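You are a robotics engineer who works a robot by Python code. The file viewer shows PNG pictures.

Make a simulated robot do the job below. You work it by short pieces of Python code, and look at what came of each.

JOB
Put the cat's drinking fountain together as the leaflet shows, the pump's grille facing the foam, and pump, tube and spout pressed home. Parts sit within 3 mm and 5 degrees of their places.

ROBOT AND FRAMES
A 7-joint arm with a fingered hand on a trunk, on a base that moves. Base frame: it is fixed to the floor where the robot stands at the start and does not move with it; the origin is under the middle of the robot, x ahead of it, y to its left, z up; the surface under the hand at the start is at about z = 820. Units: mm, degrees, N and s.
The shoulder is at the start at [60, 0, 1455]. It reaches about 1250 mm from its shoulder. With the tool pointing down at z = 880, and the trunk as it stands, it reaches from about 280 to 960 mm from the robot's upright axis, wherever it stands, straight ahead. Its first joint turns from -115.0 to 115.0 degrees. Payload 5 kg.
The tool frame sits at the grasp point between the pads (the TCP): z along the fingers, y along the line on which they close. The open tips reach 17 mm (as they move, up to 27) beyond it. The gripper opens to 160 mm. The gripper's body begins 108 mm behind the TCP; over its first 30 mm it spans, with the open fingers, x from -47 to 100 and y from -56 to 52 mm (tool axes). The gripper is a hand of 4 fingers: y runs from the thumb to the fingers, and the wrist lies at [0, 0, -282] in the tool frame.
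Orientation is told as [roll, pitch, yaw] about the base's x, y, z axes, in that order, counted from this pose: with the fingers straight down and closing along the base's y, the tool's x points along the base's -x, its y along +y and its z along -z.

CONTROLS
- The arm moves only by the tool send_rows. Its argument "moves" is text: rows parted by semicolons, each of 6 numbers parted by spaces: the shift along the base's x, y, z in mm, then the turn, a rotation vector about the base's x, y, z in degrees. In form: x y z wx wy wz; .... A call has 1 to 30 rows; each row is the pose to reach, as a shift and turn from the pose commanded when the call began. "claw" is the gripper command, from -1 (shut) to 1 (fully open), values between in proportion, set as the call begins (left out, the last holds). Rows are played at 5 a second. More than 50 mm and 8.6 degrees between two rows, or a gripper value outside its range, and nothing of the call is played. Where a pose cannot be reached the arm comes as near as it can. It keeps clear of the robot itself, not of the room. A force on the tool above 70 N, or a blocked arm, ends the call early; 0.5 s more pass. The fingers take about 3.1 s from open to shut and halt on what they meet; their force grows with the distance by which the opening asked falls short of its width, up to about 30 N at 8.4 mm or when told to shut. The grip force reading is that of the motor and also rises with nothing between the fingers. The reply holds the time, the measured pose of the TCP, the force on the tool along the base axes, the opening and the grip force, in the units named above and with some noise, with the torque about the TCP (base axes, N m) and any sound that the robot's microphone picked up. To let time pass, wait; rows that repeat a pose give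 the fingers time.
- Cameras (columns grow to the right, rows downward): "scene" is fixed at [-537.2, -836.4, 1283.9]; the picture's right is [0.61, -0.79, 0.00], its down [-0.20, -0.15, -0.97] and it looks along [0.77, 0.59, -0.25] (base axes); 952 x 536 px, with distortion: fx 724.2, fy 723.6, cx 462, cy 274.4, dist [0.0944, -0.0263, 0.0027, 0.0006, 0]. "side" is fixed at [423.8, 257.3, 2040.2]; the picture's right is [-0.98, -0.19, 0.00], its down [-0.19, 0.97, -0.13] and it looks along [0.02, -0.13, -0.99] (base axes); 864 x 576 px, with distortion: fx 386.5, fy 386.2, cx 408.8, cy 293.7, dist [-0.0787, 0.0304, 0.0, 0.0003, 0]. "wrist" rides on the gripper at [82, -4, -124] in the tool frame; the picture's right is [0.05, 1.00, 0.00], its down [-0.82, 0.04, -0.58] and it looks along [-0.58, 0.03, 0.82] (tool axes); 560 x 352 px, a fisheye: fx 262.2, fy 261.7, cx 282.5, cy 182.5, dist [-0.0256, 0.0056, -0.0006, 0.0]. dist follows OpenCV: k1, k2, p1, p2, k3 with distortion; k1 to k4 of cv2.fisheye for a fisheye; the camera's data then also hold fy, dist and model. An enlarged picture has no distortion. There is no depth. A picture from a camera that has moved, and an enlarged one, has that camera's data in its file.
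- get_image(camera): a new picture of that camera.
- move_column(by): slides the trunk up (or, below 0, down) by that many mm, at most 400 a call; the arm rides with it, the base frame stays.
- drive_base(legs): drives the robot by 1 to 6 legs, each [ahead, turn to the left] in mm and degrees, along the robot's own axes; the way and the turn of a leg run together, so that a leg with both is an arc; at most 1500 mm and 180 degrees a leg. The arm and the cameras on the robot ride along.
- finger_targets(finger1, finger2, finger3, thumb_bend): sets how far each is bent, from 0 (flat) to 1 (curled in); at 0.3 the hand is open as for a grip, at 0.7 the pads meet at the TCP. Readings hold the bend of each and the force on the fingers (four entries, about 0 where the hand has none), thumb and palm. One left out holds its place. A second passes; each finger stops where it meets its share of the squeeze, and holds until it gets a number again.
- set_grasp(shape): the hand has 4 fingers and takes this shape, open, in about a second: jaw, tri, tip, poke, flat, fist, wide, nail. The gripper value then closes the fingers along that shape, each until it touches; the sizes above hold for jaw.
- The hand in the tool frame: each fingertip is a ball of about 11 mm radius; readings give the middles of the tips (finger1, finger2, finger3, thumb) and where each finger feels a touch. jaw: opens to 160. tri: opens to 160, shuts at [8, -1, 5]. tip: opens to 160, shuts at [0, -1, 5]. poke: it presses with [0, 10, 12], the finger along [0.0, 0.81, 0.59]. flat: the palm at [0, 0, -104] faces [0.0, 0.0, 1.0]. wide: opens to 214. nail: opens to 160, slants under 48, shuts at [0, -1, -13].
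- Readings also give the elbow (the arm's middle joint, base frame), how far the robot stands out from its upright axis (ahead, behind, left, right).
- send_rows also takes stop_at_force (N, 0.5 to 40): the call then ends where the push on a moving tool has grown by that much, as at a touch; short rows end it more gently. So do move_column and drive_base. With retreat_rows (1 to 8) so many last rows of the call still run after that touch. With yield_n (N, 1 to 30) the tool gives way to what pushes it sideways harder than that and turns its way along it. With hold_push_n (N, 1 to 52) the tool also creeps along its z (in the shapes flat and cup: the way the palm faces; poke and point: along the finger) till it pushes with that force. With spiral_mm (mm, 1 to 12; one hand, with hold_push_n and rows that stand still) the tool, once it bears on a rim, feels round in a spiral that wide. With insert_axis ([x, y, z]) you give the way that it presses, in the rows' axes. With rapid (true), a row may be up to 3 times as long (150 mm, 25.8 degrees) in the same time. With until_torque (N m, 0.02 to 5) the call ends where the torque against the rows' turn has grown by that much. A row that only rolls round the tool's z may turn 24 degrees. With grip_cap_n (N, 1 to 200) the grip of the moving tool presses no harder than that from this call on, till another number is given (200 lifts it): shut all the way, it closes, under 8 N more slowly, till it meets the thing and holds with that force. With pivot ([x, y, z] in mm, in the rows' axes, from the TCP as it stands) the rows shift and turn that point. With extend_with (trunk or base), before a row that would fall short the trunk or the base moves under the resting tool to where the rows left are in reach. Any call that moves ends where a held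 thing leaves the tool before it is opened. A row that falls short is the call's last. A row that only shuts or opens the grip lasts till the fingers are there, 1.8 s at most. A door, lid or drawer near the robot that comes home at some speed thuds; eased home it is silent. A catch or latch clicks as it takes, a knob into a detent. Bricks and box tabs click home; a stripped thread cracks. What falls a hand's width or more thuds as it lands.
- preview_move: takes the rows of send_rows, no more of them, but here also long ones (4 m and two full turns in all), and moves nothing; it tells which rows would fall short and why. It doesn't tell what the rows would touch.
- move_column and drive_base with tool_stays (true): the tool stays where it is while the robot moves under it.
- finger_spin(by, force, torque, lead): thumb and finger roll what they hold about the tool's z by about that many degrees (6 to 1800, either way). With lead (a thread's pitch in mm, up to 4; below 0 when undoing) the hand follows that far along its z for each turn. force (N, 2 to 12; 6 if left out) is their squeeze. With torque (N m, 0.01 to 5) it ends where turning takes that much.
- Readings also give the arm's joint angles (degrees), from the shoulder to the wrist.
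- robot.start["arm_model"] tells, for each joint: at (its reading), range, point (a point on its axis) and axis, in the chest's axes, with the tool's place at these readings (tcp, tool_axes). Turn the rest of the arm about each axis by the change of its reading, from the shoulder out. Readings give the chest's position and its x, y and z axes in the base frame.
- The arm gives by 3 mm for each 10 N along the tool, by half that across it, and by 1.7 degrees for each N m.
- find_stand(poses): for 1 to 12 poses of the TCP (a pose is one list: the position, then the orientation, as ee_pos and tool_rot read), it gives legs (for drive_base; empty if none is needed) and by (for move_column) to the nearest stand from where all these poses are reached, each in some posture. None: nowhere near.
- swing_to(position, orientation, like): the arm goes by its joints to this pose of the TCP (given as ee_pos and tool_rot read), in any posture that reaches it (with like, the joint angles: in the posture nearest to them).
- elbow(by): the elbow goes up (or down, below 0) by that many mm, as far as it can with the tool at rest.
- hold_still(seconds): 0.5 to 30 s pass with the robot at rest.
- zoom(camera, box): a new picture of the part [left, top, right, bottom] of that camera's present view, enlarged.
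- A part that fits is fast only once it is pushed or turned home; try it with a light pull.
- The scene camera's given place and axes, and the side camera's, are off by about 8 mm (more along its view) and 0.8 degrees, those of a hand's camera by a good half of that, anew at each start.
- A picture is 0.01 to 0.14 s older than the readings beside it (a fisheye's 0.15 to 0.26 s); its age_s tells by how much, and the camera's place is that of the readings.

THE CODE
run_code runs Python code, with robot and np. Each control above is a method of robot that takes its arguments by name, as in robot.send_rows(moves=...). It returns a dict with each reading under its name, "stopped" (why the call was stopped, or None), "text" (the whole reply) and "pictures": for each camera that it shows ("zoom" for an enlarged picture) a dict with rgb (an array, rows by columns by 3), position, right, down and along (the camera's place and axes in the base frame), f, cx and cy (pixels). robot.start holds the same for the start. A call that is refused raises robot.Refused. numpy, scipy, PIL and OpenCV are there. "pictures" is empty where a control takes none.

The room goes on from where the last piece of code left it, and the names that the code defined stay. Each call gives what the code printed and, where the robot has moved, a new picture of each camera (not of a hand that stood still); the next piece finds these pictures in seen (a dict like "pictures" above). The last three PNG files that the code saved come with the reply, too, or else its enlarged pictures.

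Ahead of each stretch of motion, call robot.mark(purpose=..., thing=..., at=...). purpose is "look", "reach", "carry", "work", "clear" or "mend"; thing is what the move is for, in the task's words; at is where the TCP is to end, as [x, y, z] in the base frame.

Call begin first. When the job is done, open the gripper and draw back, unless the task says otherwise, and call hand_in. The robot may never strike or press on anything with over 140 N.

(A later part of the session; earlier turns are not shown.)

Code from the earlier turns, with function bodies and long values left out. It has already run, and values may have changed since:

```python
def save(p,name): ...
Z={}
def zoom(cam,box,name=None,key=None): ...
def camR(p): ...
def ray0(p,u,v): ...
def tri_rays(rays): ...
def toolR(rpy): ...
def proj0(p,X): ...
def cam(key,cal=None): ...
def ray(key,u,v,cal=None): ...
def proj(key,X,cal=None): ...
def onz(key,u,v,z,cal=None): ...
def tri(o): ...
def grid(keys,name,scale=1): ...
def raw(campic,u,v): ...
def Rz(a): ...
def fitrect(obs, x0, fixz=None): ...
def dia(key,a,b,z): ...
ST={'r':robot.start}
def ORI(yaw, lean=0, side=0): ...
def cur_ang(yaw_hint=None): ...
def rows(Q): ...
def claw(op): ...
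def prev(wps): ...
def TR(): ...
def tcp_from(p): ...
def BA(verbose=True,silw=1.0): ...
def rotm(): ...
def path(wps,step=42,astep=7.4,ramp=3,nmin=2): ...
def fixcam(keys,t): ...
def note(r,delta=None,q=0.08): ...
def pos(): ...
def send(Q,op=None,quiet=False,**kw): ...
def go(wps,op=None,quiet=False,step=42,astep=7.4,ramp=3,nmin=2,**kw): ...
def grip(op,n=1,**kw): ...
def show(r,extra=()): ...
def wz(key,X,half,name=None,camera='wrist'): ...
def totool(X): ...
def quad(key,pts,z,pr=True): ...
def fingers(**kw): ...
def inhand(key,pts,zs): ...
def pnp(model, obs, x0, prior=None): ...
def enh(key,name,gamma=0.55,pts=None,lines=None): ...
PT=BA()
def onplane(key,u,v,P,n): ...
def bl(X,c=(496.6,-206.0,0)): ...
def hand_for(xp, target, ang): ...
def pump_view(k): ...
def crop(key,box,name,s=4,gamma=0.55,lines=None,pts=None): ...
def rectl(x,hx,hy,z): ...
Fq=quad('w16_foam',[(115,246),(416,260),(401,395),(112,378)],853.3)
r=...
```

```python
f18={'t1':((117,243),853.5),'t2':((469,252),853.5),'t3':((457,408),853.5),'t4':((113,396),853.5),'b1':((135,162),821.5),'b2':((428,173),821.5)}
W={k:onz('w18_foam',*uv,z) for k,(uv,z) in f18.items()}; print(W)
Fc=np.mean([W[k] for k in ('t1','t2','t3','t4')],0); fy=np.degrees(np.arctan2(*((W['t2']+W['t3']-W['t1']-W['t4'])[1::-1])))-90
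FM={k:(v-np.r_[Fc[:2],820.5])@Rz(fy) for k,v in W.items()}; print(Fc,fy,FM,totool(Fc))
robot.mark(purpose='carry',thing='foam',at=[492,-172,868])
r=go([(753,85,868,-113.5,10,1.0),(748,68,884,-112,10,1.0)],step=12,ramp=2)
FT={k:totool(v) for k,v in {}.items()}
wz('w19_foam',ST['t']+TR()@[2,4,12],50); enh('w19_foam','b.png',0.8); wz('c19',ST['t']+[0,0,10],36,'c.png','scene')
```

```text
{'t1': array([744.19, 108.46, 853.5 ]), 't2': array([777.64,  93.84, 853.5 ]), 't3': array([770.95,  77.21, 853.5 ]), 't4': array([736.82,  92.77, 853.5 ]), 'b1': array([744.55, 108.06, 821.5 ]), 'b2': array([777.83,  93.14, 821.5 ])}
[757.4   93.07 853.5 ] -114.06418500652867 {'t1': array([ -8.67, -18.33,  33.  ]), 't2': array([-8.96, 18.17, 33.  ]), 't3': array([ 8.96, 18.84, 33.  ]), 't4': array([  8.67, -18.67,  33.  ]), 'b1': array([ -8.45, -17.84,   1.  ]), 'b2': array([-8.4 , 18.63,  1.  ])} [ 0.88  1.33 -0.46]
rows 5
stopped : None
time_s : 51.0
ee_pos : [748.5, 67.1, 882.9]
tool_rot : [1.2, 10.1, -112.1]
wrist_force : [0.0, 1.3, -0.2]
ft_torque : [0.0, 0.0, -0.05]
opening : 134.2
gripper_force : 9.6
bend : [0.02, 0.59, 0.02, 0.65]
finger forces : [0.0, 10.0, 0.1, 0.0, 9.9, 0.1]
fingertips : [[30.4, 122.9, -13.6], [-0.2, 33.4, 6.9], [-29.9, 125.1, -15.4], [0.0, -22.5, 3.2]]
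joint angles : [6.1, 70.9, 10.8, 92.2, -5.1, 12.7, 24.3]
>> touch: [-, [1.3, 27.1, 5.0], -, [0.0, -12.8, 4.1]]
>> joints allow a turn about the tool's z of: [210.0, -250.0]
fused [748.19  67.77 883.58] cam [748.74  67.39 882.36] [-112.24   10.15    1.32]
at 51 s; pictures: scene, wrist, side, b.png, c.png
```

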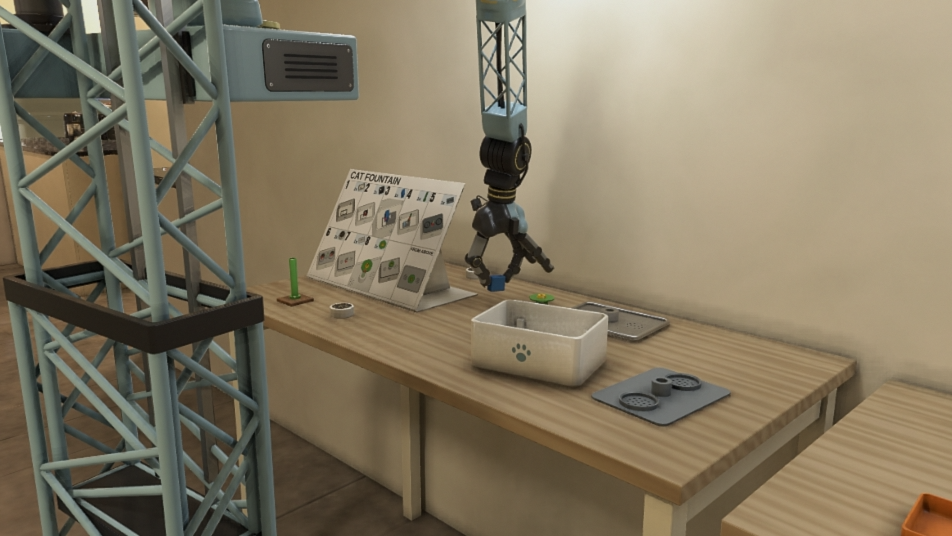

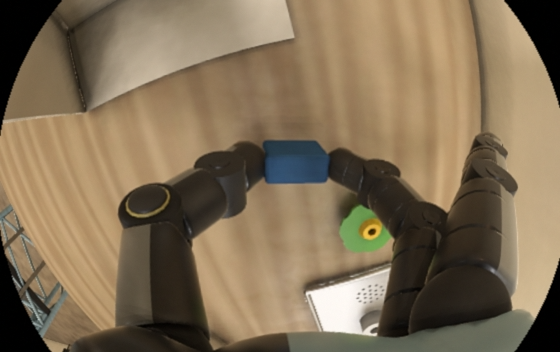

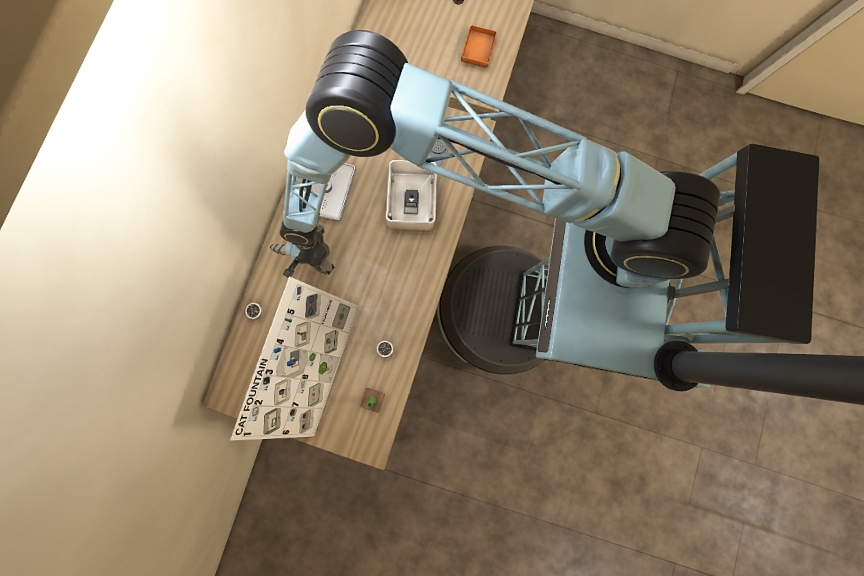

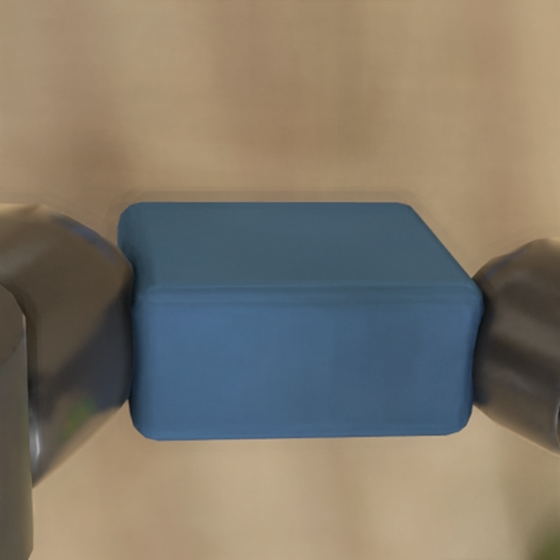

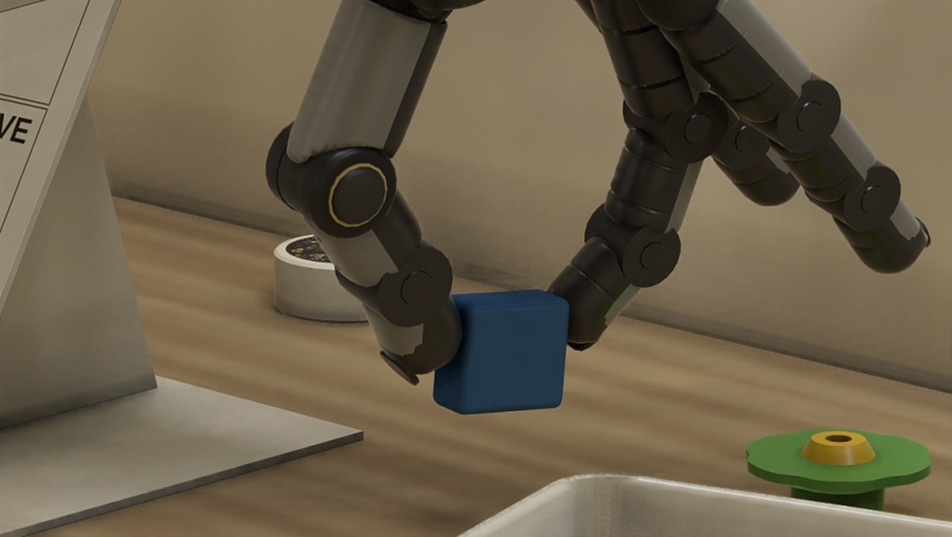

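```python
o19=[('w19_foam',k,*v) for k,v in {'t1':(135,287),'t2':(484,284),'t3':(469,434),'t4':(133,440),'b1':(122,203),'b2':(412,203)}.items()]
xf,e=pnp(FM,o19,[748,68,851,-112,0,0]); print(xf,e)
def inpart(x,X): return (np.array(X)-x[:3])@ORI(*x[3:]).as_matrix()
for t in (ST['r']['fingertips'][1],ST['r']['fingertips'][3]): print(inpart(xf,ST['t']+TR()@np.array(t)))
def boxl(x,hx,hy,h):
    a=rectl(x,hx,hy,0); b=rectl(x,hx,hy,h); return [(a,(255,0,0)),(b,(0,255,0))]+[([p,q],(255,255,0)) for p,q in zip(a,b)]
crop('c19',(360,230,660,450),'a.png',3,0.7,lines=boxl(xf,8.5,18.6,34))
```

```text
[ 751.65   66.82  851.95 -112.29    0.28   -4.81] 0.09398256761316445
[-0.6  27.74 27.98]
[ -0.34 -28.24  25.69]
at 51 s; pictures: a.png
```

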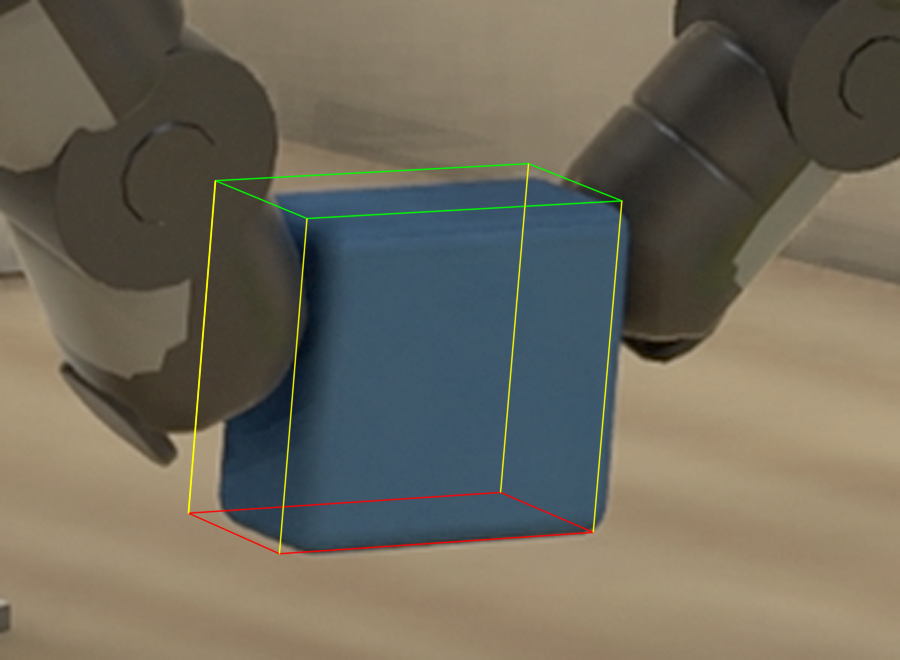

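```python
r=fingers(finger2=0.70,thumb_bend=0.655)
wz('w20_foam',ST['t']+TR()@[2,4,12],50); enh('w20_foam','b.png',0.8); wz('c20',ST['t']+[0,0,10],36,'c.png','scene')
```

```text
stopped : None
time_s : 52.1
ee_pos : [748.3, 67.4, 882.9]
tool_rot : [1.2, 10.1, -112.2]
wrist_force : [0.4, 0.3, 0.1]
ft_torque : [0.02, 0.0, 0.0]
opening : 134.1
gripper_force : 2.6
bend : [0.02, 0.57, 0.02, 0.66]
finger forces : [0.0, 3.1, 0.0, 0.1, 3.0, 0.1]
fingertips : [[30.4, 122.9, -13.6], [0.3, 35.5, 9.1], [-29.9, 125.1, -15.4], [0.0, -22.5, 3.2]]
joint angles : [6.1, 70.9, 10.8, 92.2, -5.0, 12.7, 24.4]
>> mean force: [-0.16, 0.05, 0.05]
>> touch: [-, [0.3, 26.7, 6.7], -, [-0.2, -10.7, 7.5]]
fused [748.24  67.71 883.35] cam [748.51  67.71 882.47] [-112.28   10.14    1.28]
at 52 s; pictures: scene, wrist, side, b.png, c.png
```

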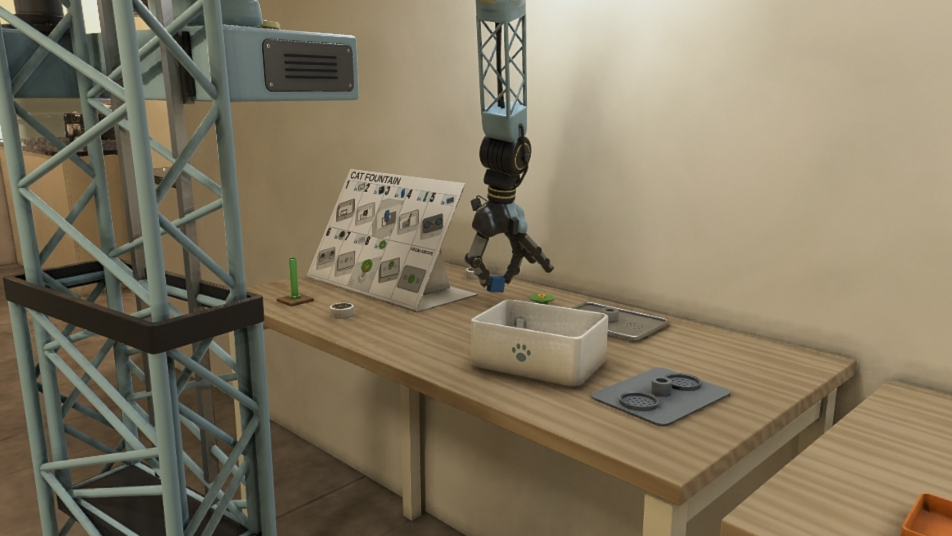

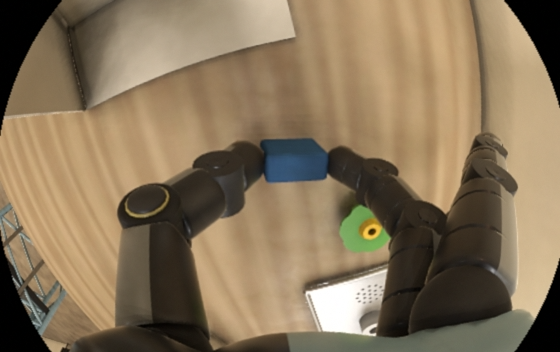

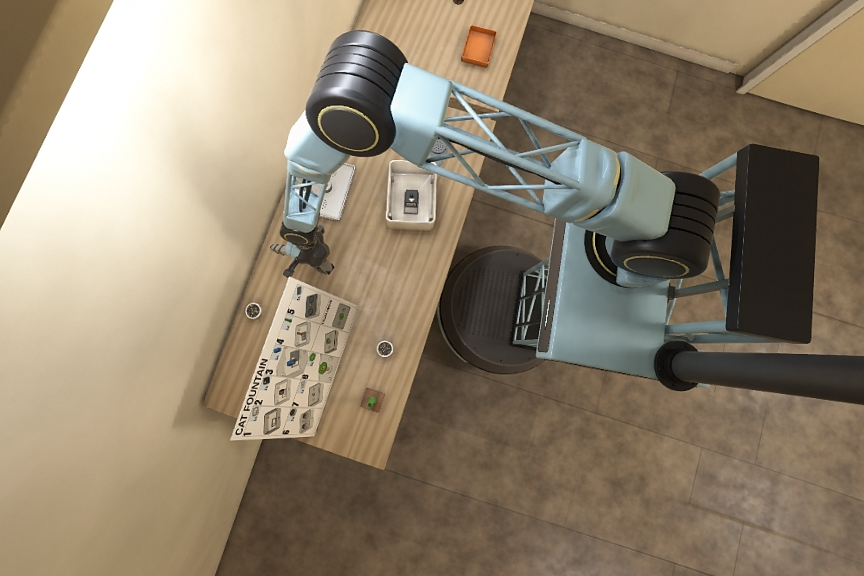

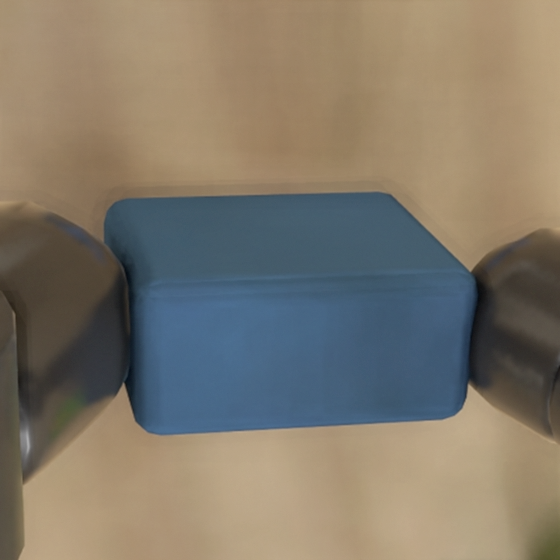

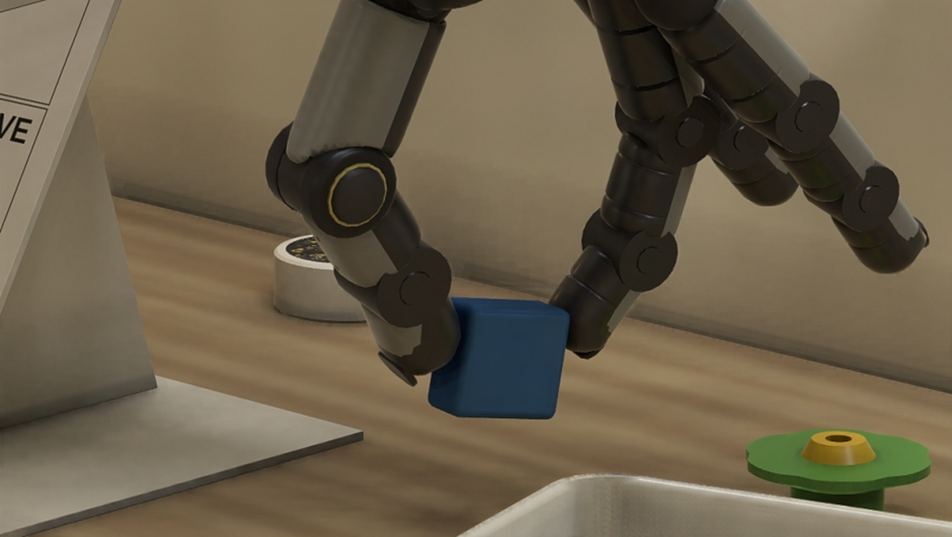

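```python
o20=[('w20_foam',k,*v) for k,v in {'t1':(131,283),'t2':(476,271),'t3':(462,417),'t4':(137,436),'b1':(107,199),'b2':(391,192)}.items()]
xf,e=pnp(FM,o20,[748,68,851,-112,0,0]); print(xf,e)
for t in (ST['r']['fingertips'][1],ST['r']['fingertips'][3]): print(inpart(xf,ST['t']+TR()@np.array(t)))
crop('c20',(360,230,660,450),'a.png',3,0.7,lines=boxl(xf,8.5,18.6,34))
```

```text
[ 749.97   67.84  849.67 -111.56    0.63   -8.12] 0.19209380872470627
[-0.83 30.2  30.12]
[ -0.51 -27.97  26.35]
at 52 s; pictures: a.png
```

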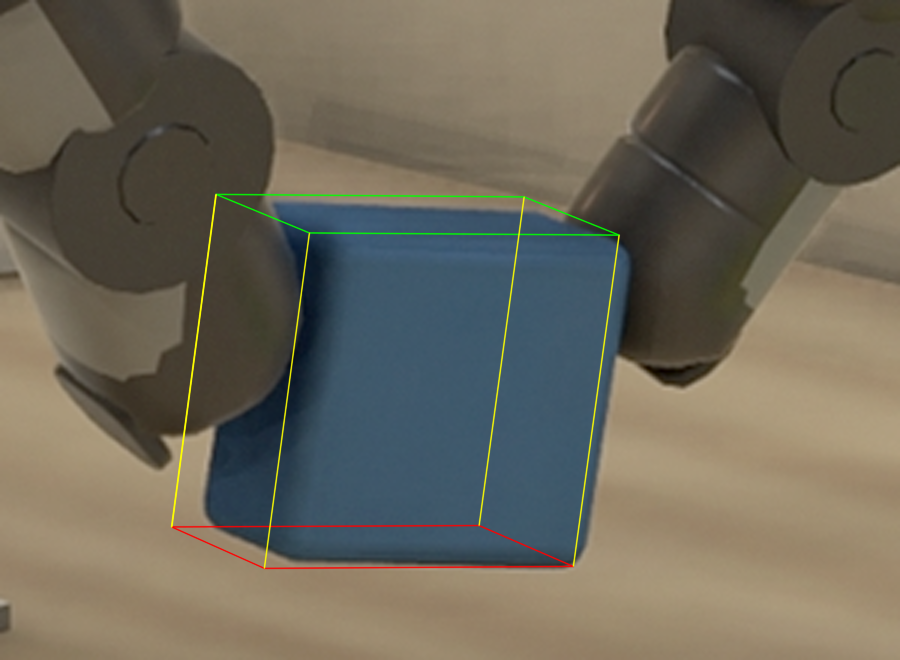

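```python
Rt=TR()
wz('w20_th',ST['t']+Rt@[0,-50,-35],75); enh('w20_th','a.png',0.7)
wz('w20_fi',ST['t']+Rt@[10,70,-35],95); enh('w20_fi','b.png',0.7)
for key,tt in (('c20',ST['t']),):
    for n,u,v,x in [('tPIP',358,195,-17),('tDIP',416,286,-14),('f2PIP',690,132,-12),('f2DIP',648,261,-12),('f3PIP',812,117,-42),('f3DIP',876,203,-42)]: print(n,totool(onplane(key,u,v,tt+Rt[:,0]*x,Rt[:,0])))
```

```text
tPIP [-17.   -57.44 -50.8 ]
tDIP [-14.   -33.02 -17.07]
f2PIP [-12.    60.69 -51.25]
f2DIP [-12.    50.3  -10.96]
f3PIP [-42.    82.19 -64.52]
f3DIP [-42.   109.78 -32.8 ]
at 52 s; pictures: a.png, b.png
```

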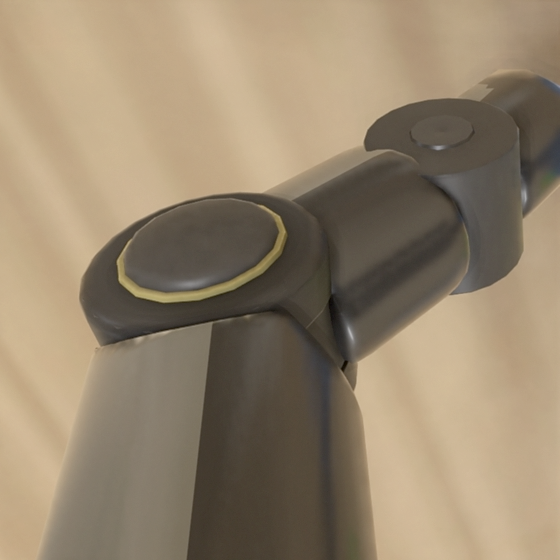

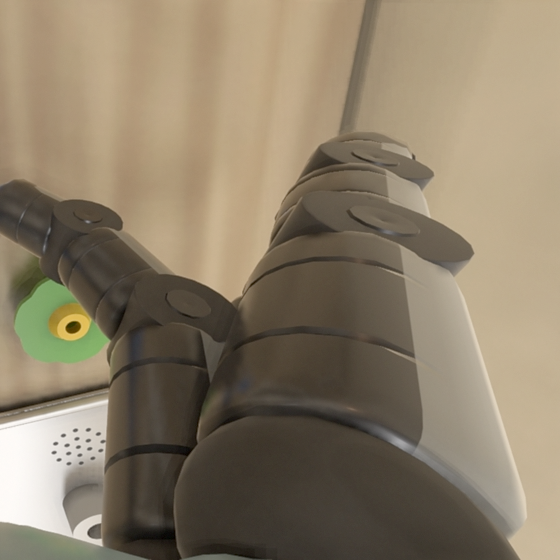

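```python
r=fingers(finger2=0.755)
wz('w21_foam',ST['t']+TR()@[2,4,12],50); enh('w21_foam','b.png',0.8); wz('c21',ST['t']+[0,0,10],36,'c.png','scene')
```

```text
stopped : None
time_s : 53.1
ee_pos : [748.3, 67.4, 882.9]
tool_rot : [1.2, 10.1, -112.2]
wrist_force : [0.2, 0.7, -0.1]
ft_torque : [0.0, 0.0, 0.0]
opening : 135.0
gripper_force : 4.4
bend : [0.02, 0.58, 0.02, 0.65]
finger forces : [0.0, 4.3, 0.1, 0.0, 4.3, 0.1]
fingertips : [[30.4, 122.9, -13.6], [-0.2, 34.7, 10.0], [-29.9, 125.1, -15.4], [0.1, -22.9, 4.2]]
joint angles : [6.1, 70.9, 10.8, 92.2, -5.0, 12.7, 24.4]
>> mean force: [0.02, -0.19, -0.1]
>> touch: [-, [0.4, 25.8, 7.9], -, [0.2, -12.8, 6.6]]
fused [748.29  67.69 883.21] cam [748.62  67.82 882.46] [-112.28   10.14    1.28]
at 53 s; pictures: scene, wrist, side, b.png, c.png
```

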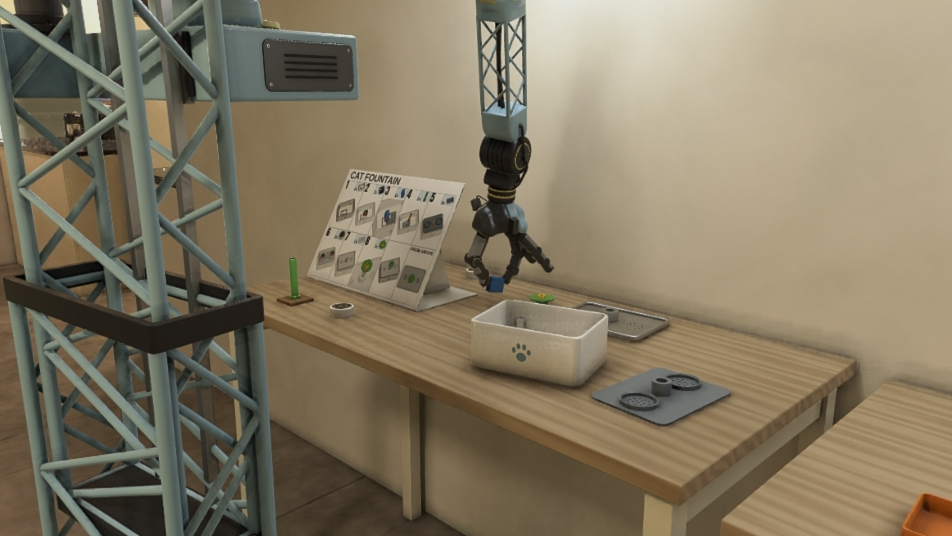

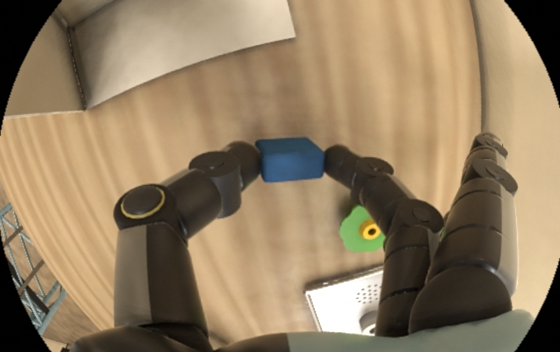

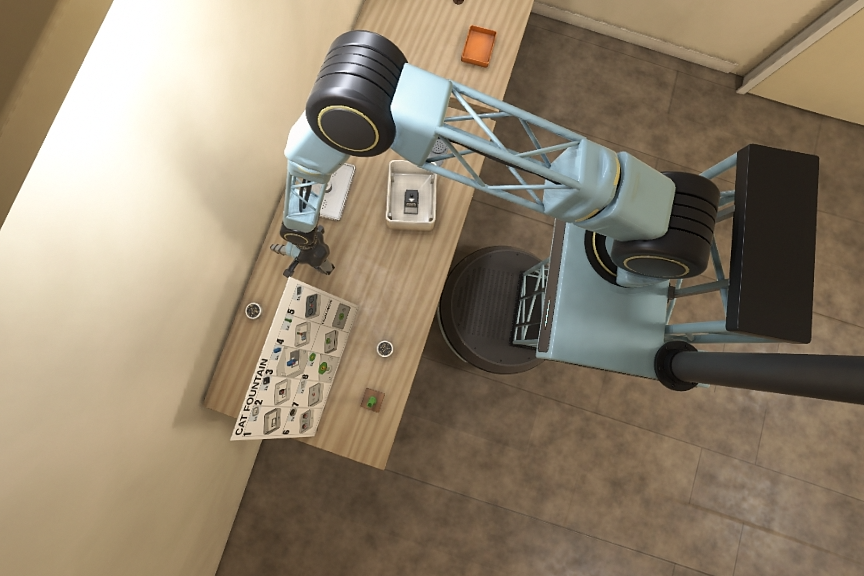

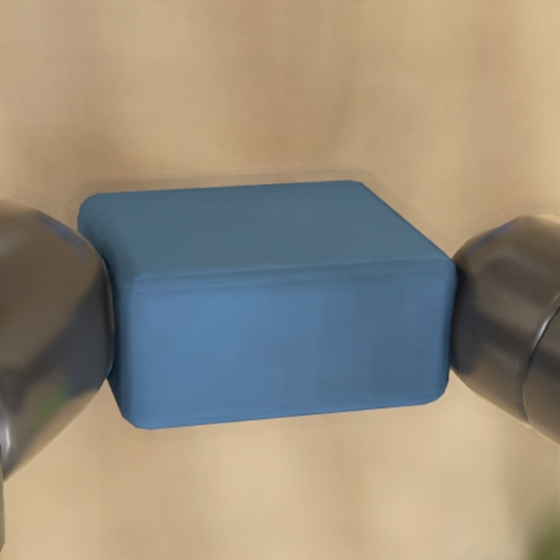

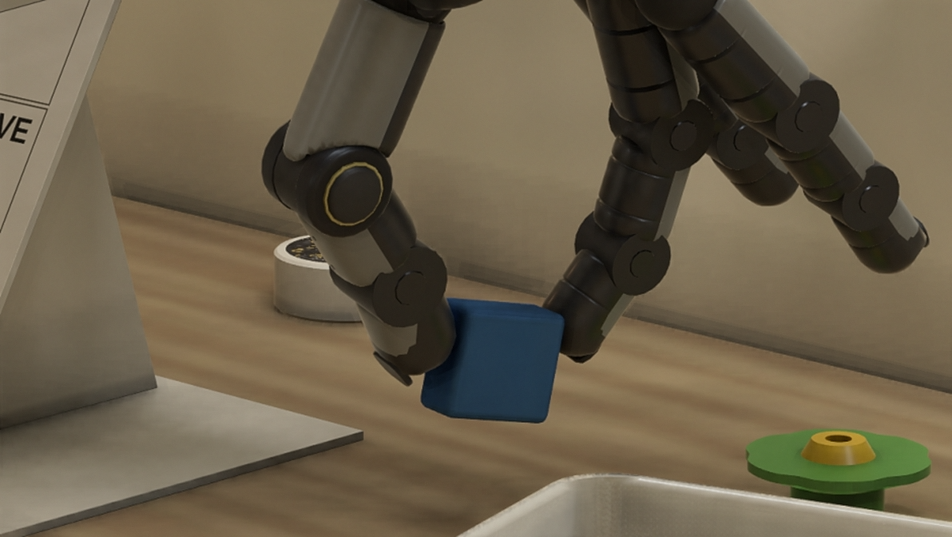

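```python
robot.mark(purpose='mend',thing='foam',at=[748,68,853])
p0=pos(); a=cur_ang()
r=send([np.r_[p0+[0,0,-dz],a] for dz in (8,16,22,25,27.5)],stop_at_force=2,quiet=True); print(r['stopped'],ST['t'],r['wrist_force'])
wz('c22',ST['t']+[0,0,10],36,'a.png','scene')
r=grip(54,grip_cap_n=5)
wz('w22_foam',ST['t']+TR()@[2,4,12],50); enh('w22_foam','b.png',0.8); wz('c22',ST['t']+[0,0,10],36,'c.png','scene')
```

```text
stopped in row 5: the force on the tool changed by as much as was asked; the commanded pose now lies on the row's line, as far along as the tool got [747.78  67.68 857.45] [-0.2, 0.6, 2.6]
stopped : None
time_s : 56.0
ee_pos : [749.0, 68.0, 856.9]
tool_rot : [1.2, 10.1, -112.2]
wrist_force : [-0.9, 0.2, 0.5]
ft_torque : [0.02, 0.0, -0.02]
opening : 23.9
gripper_force : 0.0
bend : [0.04, 0.57, 0.02, 0.65]
finger forces : [0.1, 0.1, 0.0, 0.0, 0.2, 0.0]
fingertips : [[30.5, 122.2, -13.2], [0.1, 33.4, 9.2], [-29.9, 125.1, -15.4], [-0.1, -25.6, 6.2]]
joint angles : [5.9, 73.7, 10.6, 90.1, -5.1, 12.1, 24.0]
>> mean force: [-0.66, 0.07, 1.32]
>> joints allow a turn about the tool's z of: [210.0, -250.0]
fused [747.96  67.57 856.84] cam [747.26  66.94 857.1 ] [-112.18   10.1     1.22]
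at 56 s; pictures: scene, wrist, side, a.png, b.png, c.png
```

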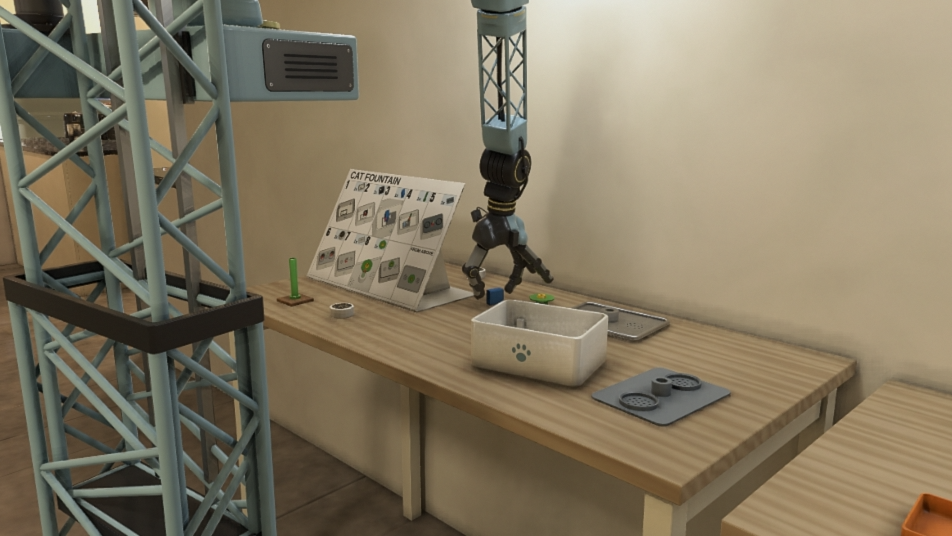

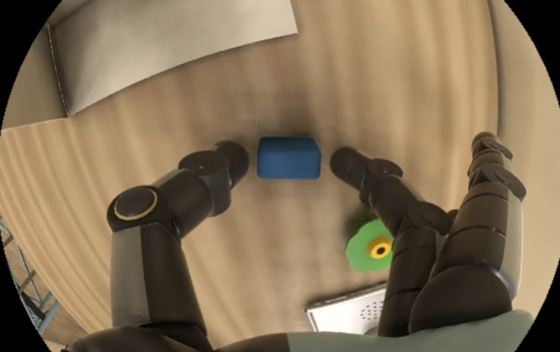

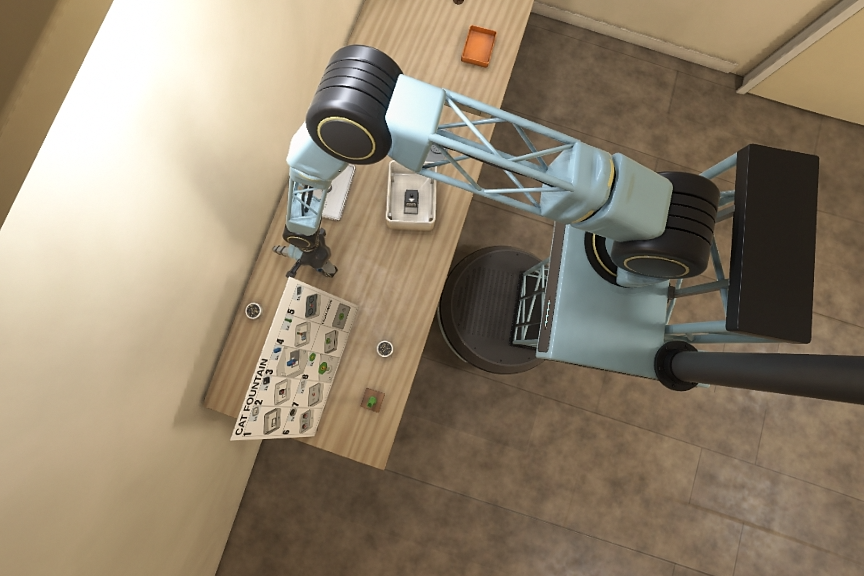

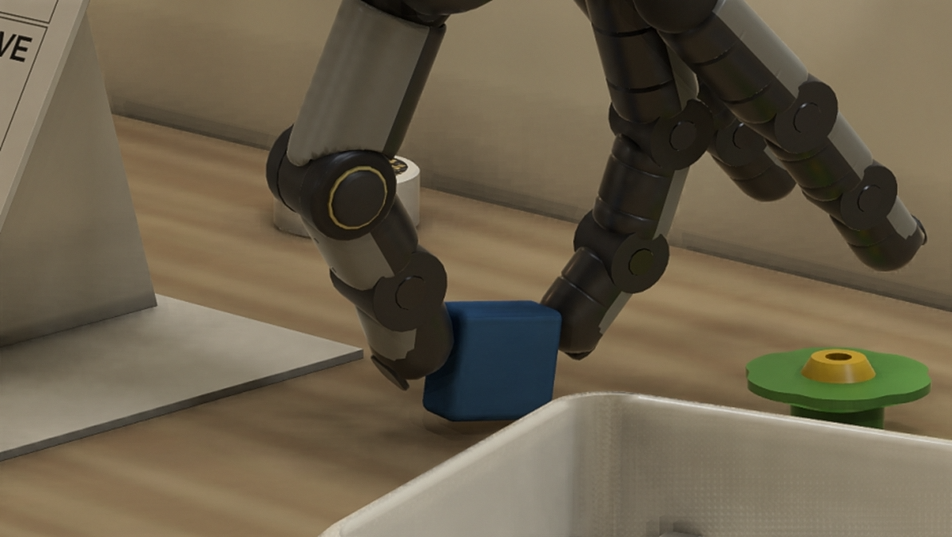

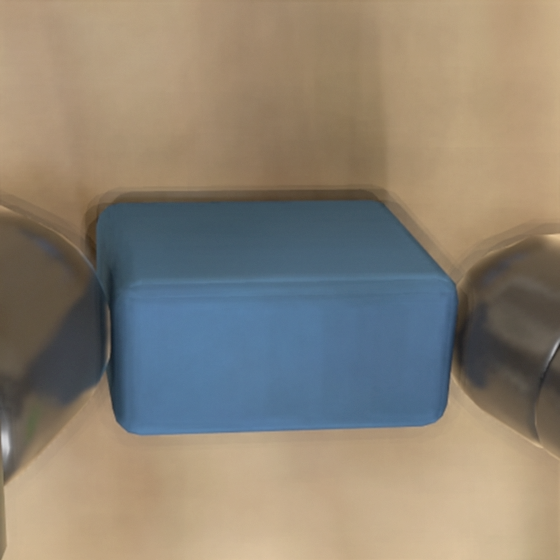

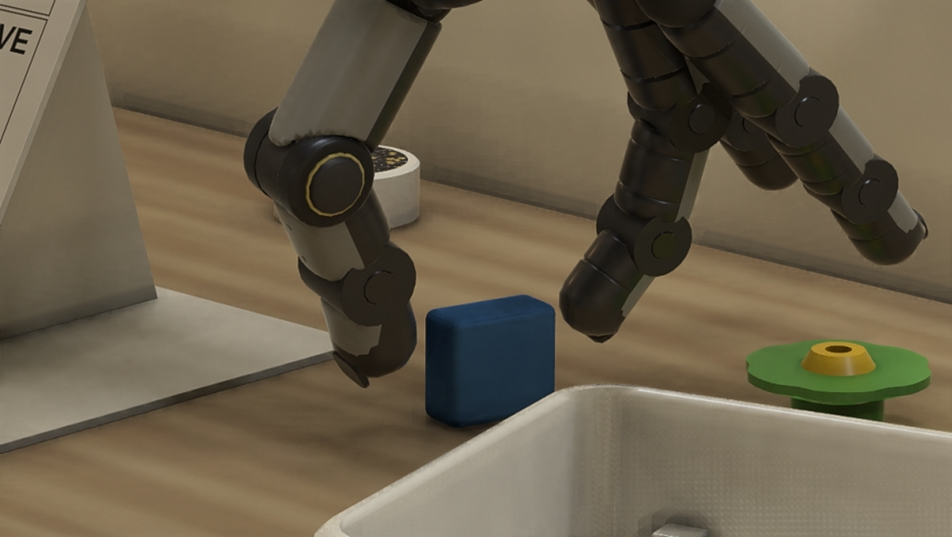

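```python
wz('w22_foam',ST['t']+TR()@[2,4,12],50); enh('w22_foam','b.png',0.8)
print(Z['w22_foam']['age_s'])
```

```text
0.199
at 56 s; pictures: b.png
```

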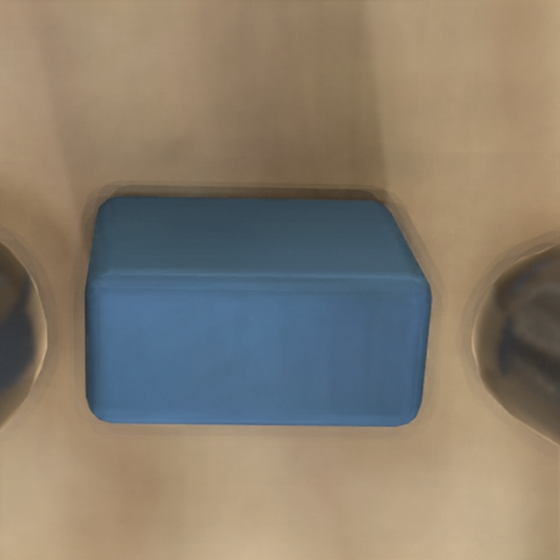

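```python
import time
o22=[('w22_foam',k,*v) for k,v in {'t1':(88,277),'t2':(431,276),'t3':(419,426),'t4':(87,422),'b1':(104,198),'b2':(388,201)}.items()]
xf,e=pnp(FM,o22,[748,68,821,-112,0,0],prior=lambda x:[x[4]*3,x[5]*3,(x[2]-820.5)*3]); print(xf,e)
def tcp_for(P,ang,tp):
    Rt=ORI(*ang).as_matrix()@np.diag([-1.,1,-1]); return np.r_[np.array(P)-Rt@np.array(tp,float),ang]
h=tcp_for([xf[0],xf[1],854.5-9],[xf[3],10,-3],[0,1.5,5]); print(h,ST['t'])
r=go([h],step=6,astep=2.5,ramp=1,quiet=True); print(ST['t'],r['wrist_force'],r['fingertips'])
r=grip(0,grip_cap_n=5)
time.sleep(0.6)
wz('w23_foam',ST['t']+TR()@[2,4,12],50); enh('w23_foam','b.png',0.8); wz('c23',ST['t']+[0,0,10],36,'c.png','scene')
```

```text
[ 750.03   67.8   820.49 -111.48    0.01    0.  ] 0.11170049788276074
[ 748.56   67.44  850.49 -111.48   10.     -3.  ] [747.96  67.57 856.84]
[748.64  67.25 850.57] [-0.1, 0.4, 0.7] [[29.8, 124.7, -14.8], [0.1, 38.7, 7.1], [-29.9, 125.1, -15.4], [0.3, -39.8, 4.4]]
stopped : None
time_s : 59.2
ee_pos : [749.7, 67.8, 850.3]
tool_rot : [-3.1, 10.0, -111.9]
wrist_force : [0.1, 0.1, -0.3]
ft_torque : [0.0, 0.02, -0.01]
opening : 32.4
gripper_force : 4.9
bend : [0.11, 0.61, 0.11, 0.62]
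finger forces : [0.0, 5.1, 0.0, 0.0, 5.1, 0.0]
fingertips : [[29.9, 113.8, -7.0], [0.3, 28.3, 5.9], [-30.0, 113.6, -5.6], [0.3, -29.2, 3.6]]
joint angles : [7.8, 75.6, 12.6, 86.0, -5.4, 18.8, 22.2]
>> mean force: [0.21, -0.17, 0.32]
>> touch: [-, [0.1, 18.3, 7.5], -, [0.5, -18.1, 3.6]]
>> joints allow a turn about the tool's z of: [200.0, -240.0]
fused [748.71  67.1  850.52] cam [748.12  65.64 850.49] [-111.73    9.96   -3.14]
at 59 s; pictures: scene, wrist, side, b.png, c.png
```

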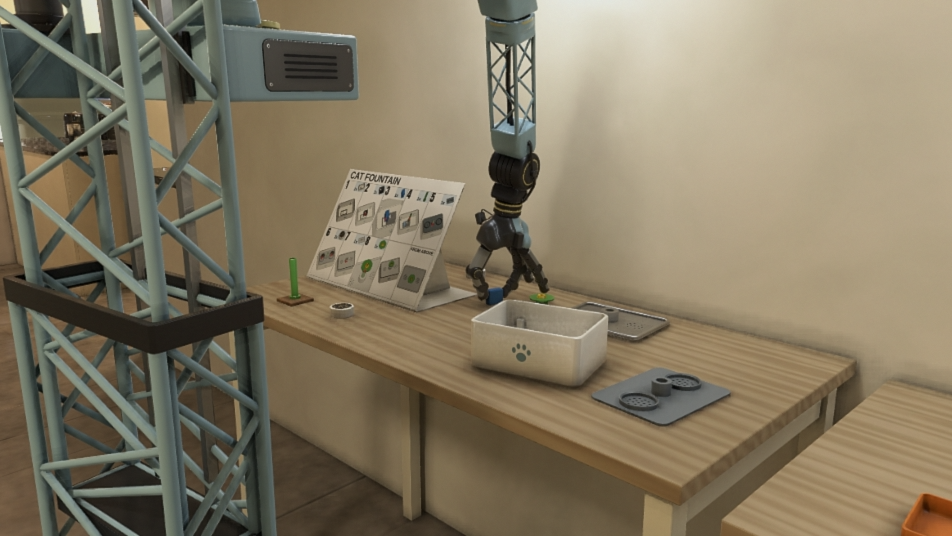

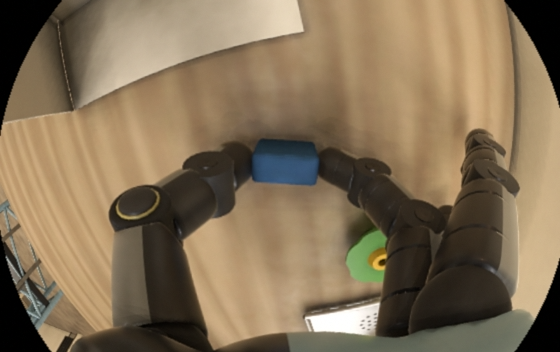

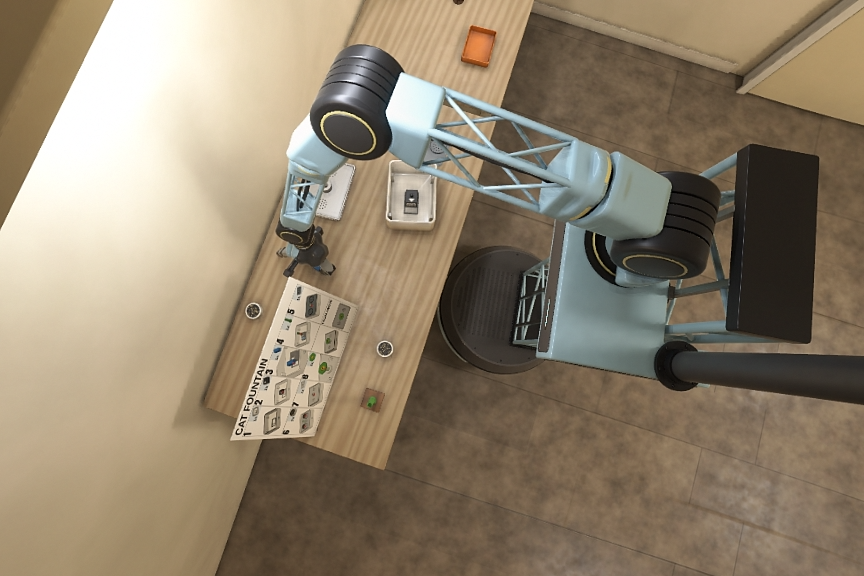

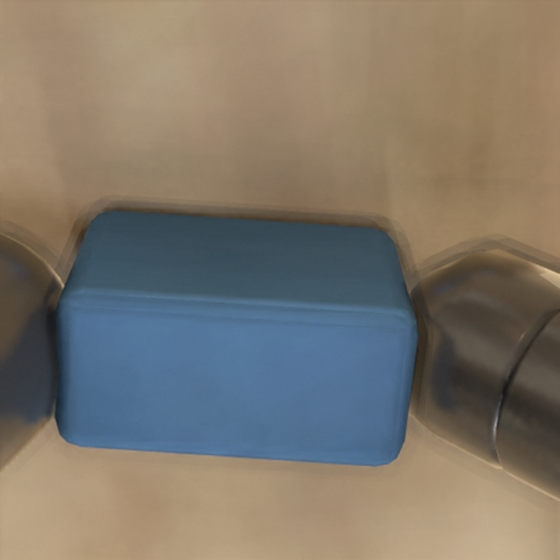

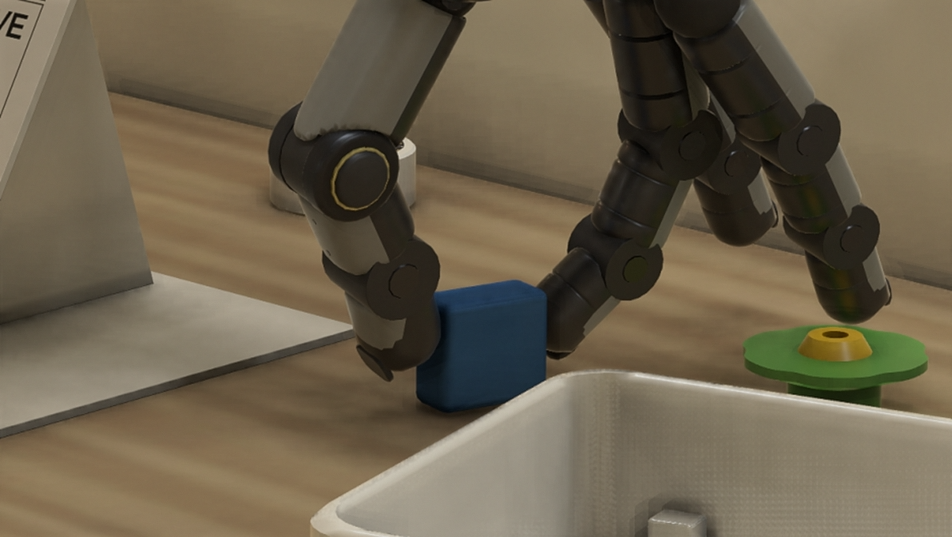

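```python
robot.mark(purpose='carry',thing='foam',at=[492,-172,868])
r=go([(746,62,866,-111.5,10,-3),(738,48,885,-109,10,-3)],step=14,ramp=2)
time.sleep(0.6)
wz('w24_foam',ST['t']+TR()@[2,0,12],50); enh('w24_foam','b.png',0.8); wz('c24',ST['t']+[0,0,10],36,'c.png','scene')
```

```text
rows 5
stopped : None
time_s : 60.6
ee_pos : [737.6, 48.2, 885.1]
tool_rot : [-2.7, 10.0, -108.9]
wrist_force : [0.0, 0.6, 0.8]
ft_torque : [0.0, 0.02, 0.01]
opening : 33.6
gripper_force : 5.6
bend : [0.23, 0.61, 0.23, 0.62]
finger forces : [0.0, 5.1, 0.0, 0.0, 5.1, 0.1]
fingertips : [[30.7, 100.4, 2.0], [0.3, 28.3, 5.9], [-29.3, 100.5, 1.3], [0.3, -29.2, 3.6]]
joint angles : [10.1, 71.4, 13.3, 90.8, -6.8, 18.8, 19.3]
>> touch: [-, [0.3, 18.6, 6.5], -, [-0.4, -18.7, 4.2]]
>> joints allow a turn about the tool's z of: [210.0, -240.0]
fused [737.85  47.97 885.24] cam [737.4   47.6  886.48] [-108.73   10.15   -2.63]
at 61 s; pictures: scene, wrist, side, b.png, c.png
```

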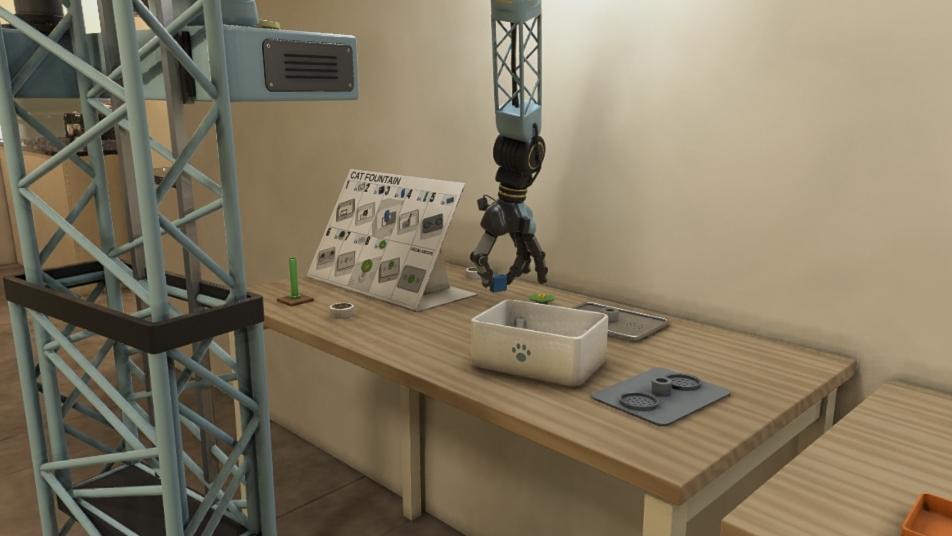

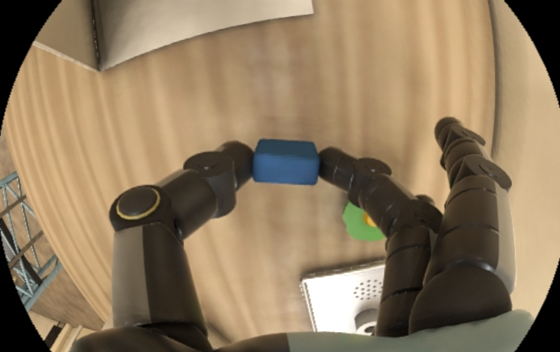

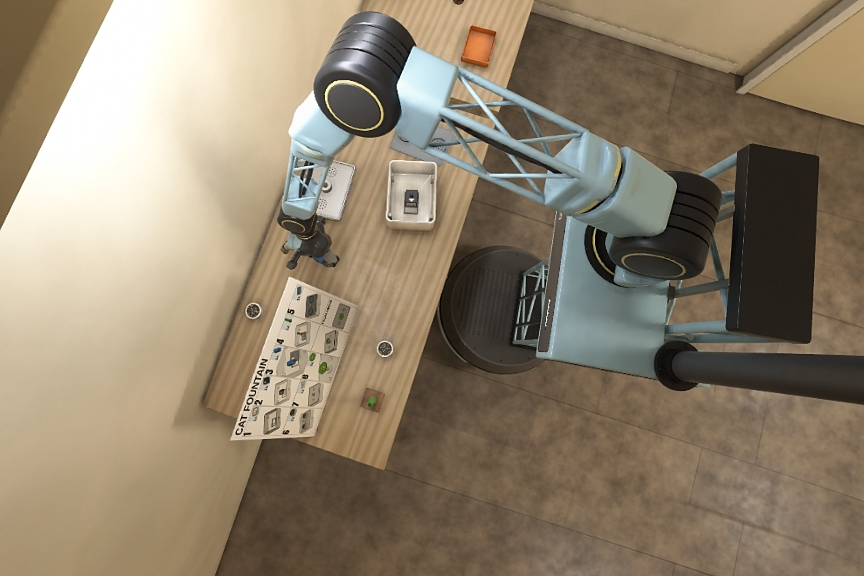

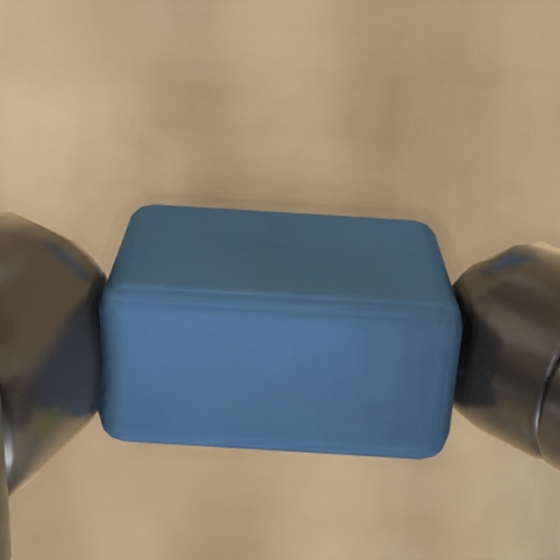

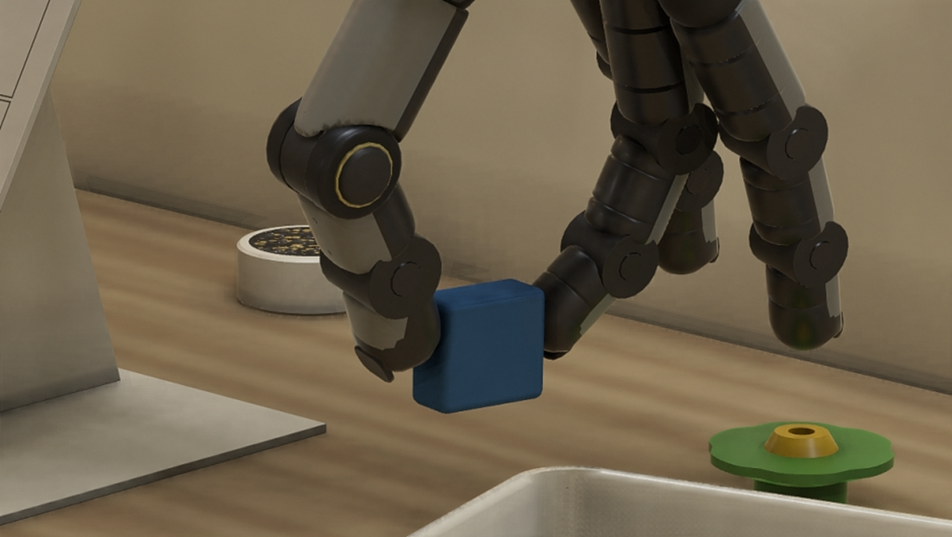

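```python
def still(s=0.5):
    r=robot.hold_still(seconds=s); note(r,np.zeros(3),q=0.01); show(r); return r
r=still(0.5)
```

```text
stopped : None
time_s : 61.1
ee_pos : [737.8, 48.2, 884.9]
tool_rot : [-2.8, 10.0, -109.0]
wrist_force : [0.2, -0.2, 0.1]
ft_torque : [0.01, 0.02, 0.02]
opening : 33.6
gripper_force : 4.4
bend : [0.23, 0.61, 0.23, 0.62]
finger forces : [0.1, 5.1, 0.1, 0.0, 5.0, 0.0]
fingertips : [[30.7, 100.4, 2.0], [0.3, 28.3, 5.9], [-29.3, 100.5, 1.3], [0.3, -29.2, 3.6]]
joint angles : [10.1, 71.4, 13.3, 90.7, -6.8, 18.9, 19.4]
>> mean force: [0.14, 0.33, -0.11]
>> touch: [-, [0.4, 19.6, 6.5], -, [0.7, -18.9, 4.1]]
fused [737.81  47.95 885.33] cam [737.6   47.6  886.31] [-108.8    10.13   -2.69]
at 61 s; pictures: scene, wrist, side
```

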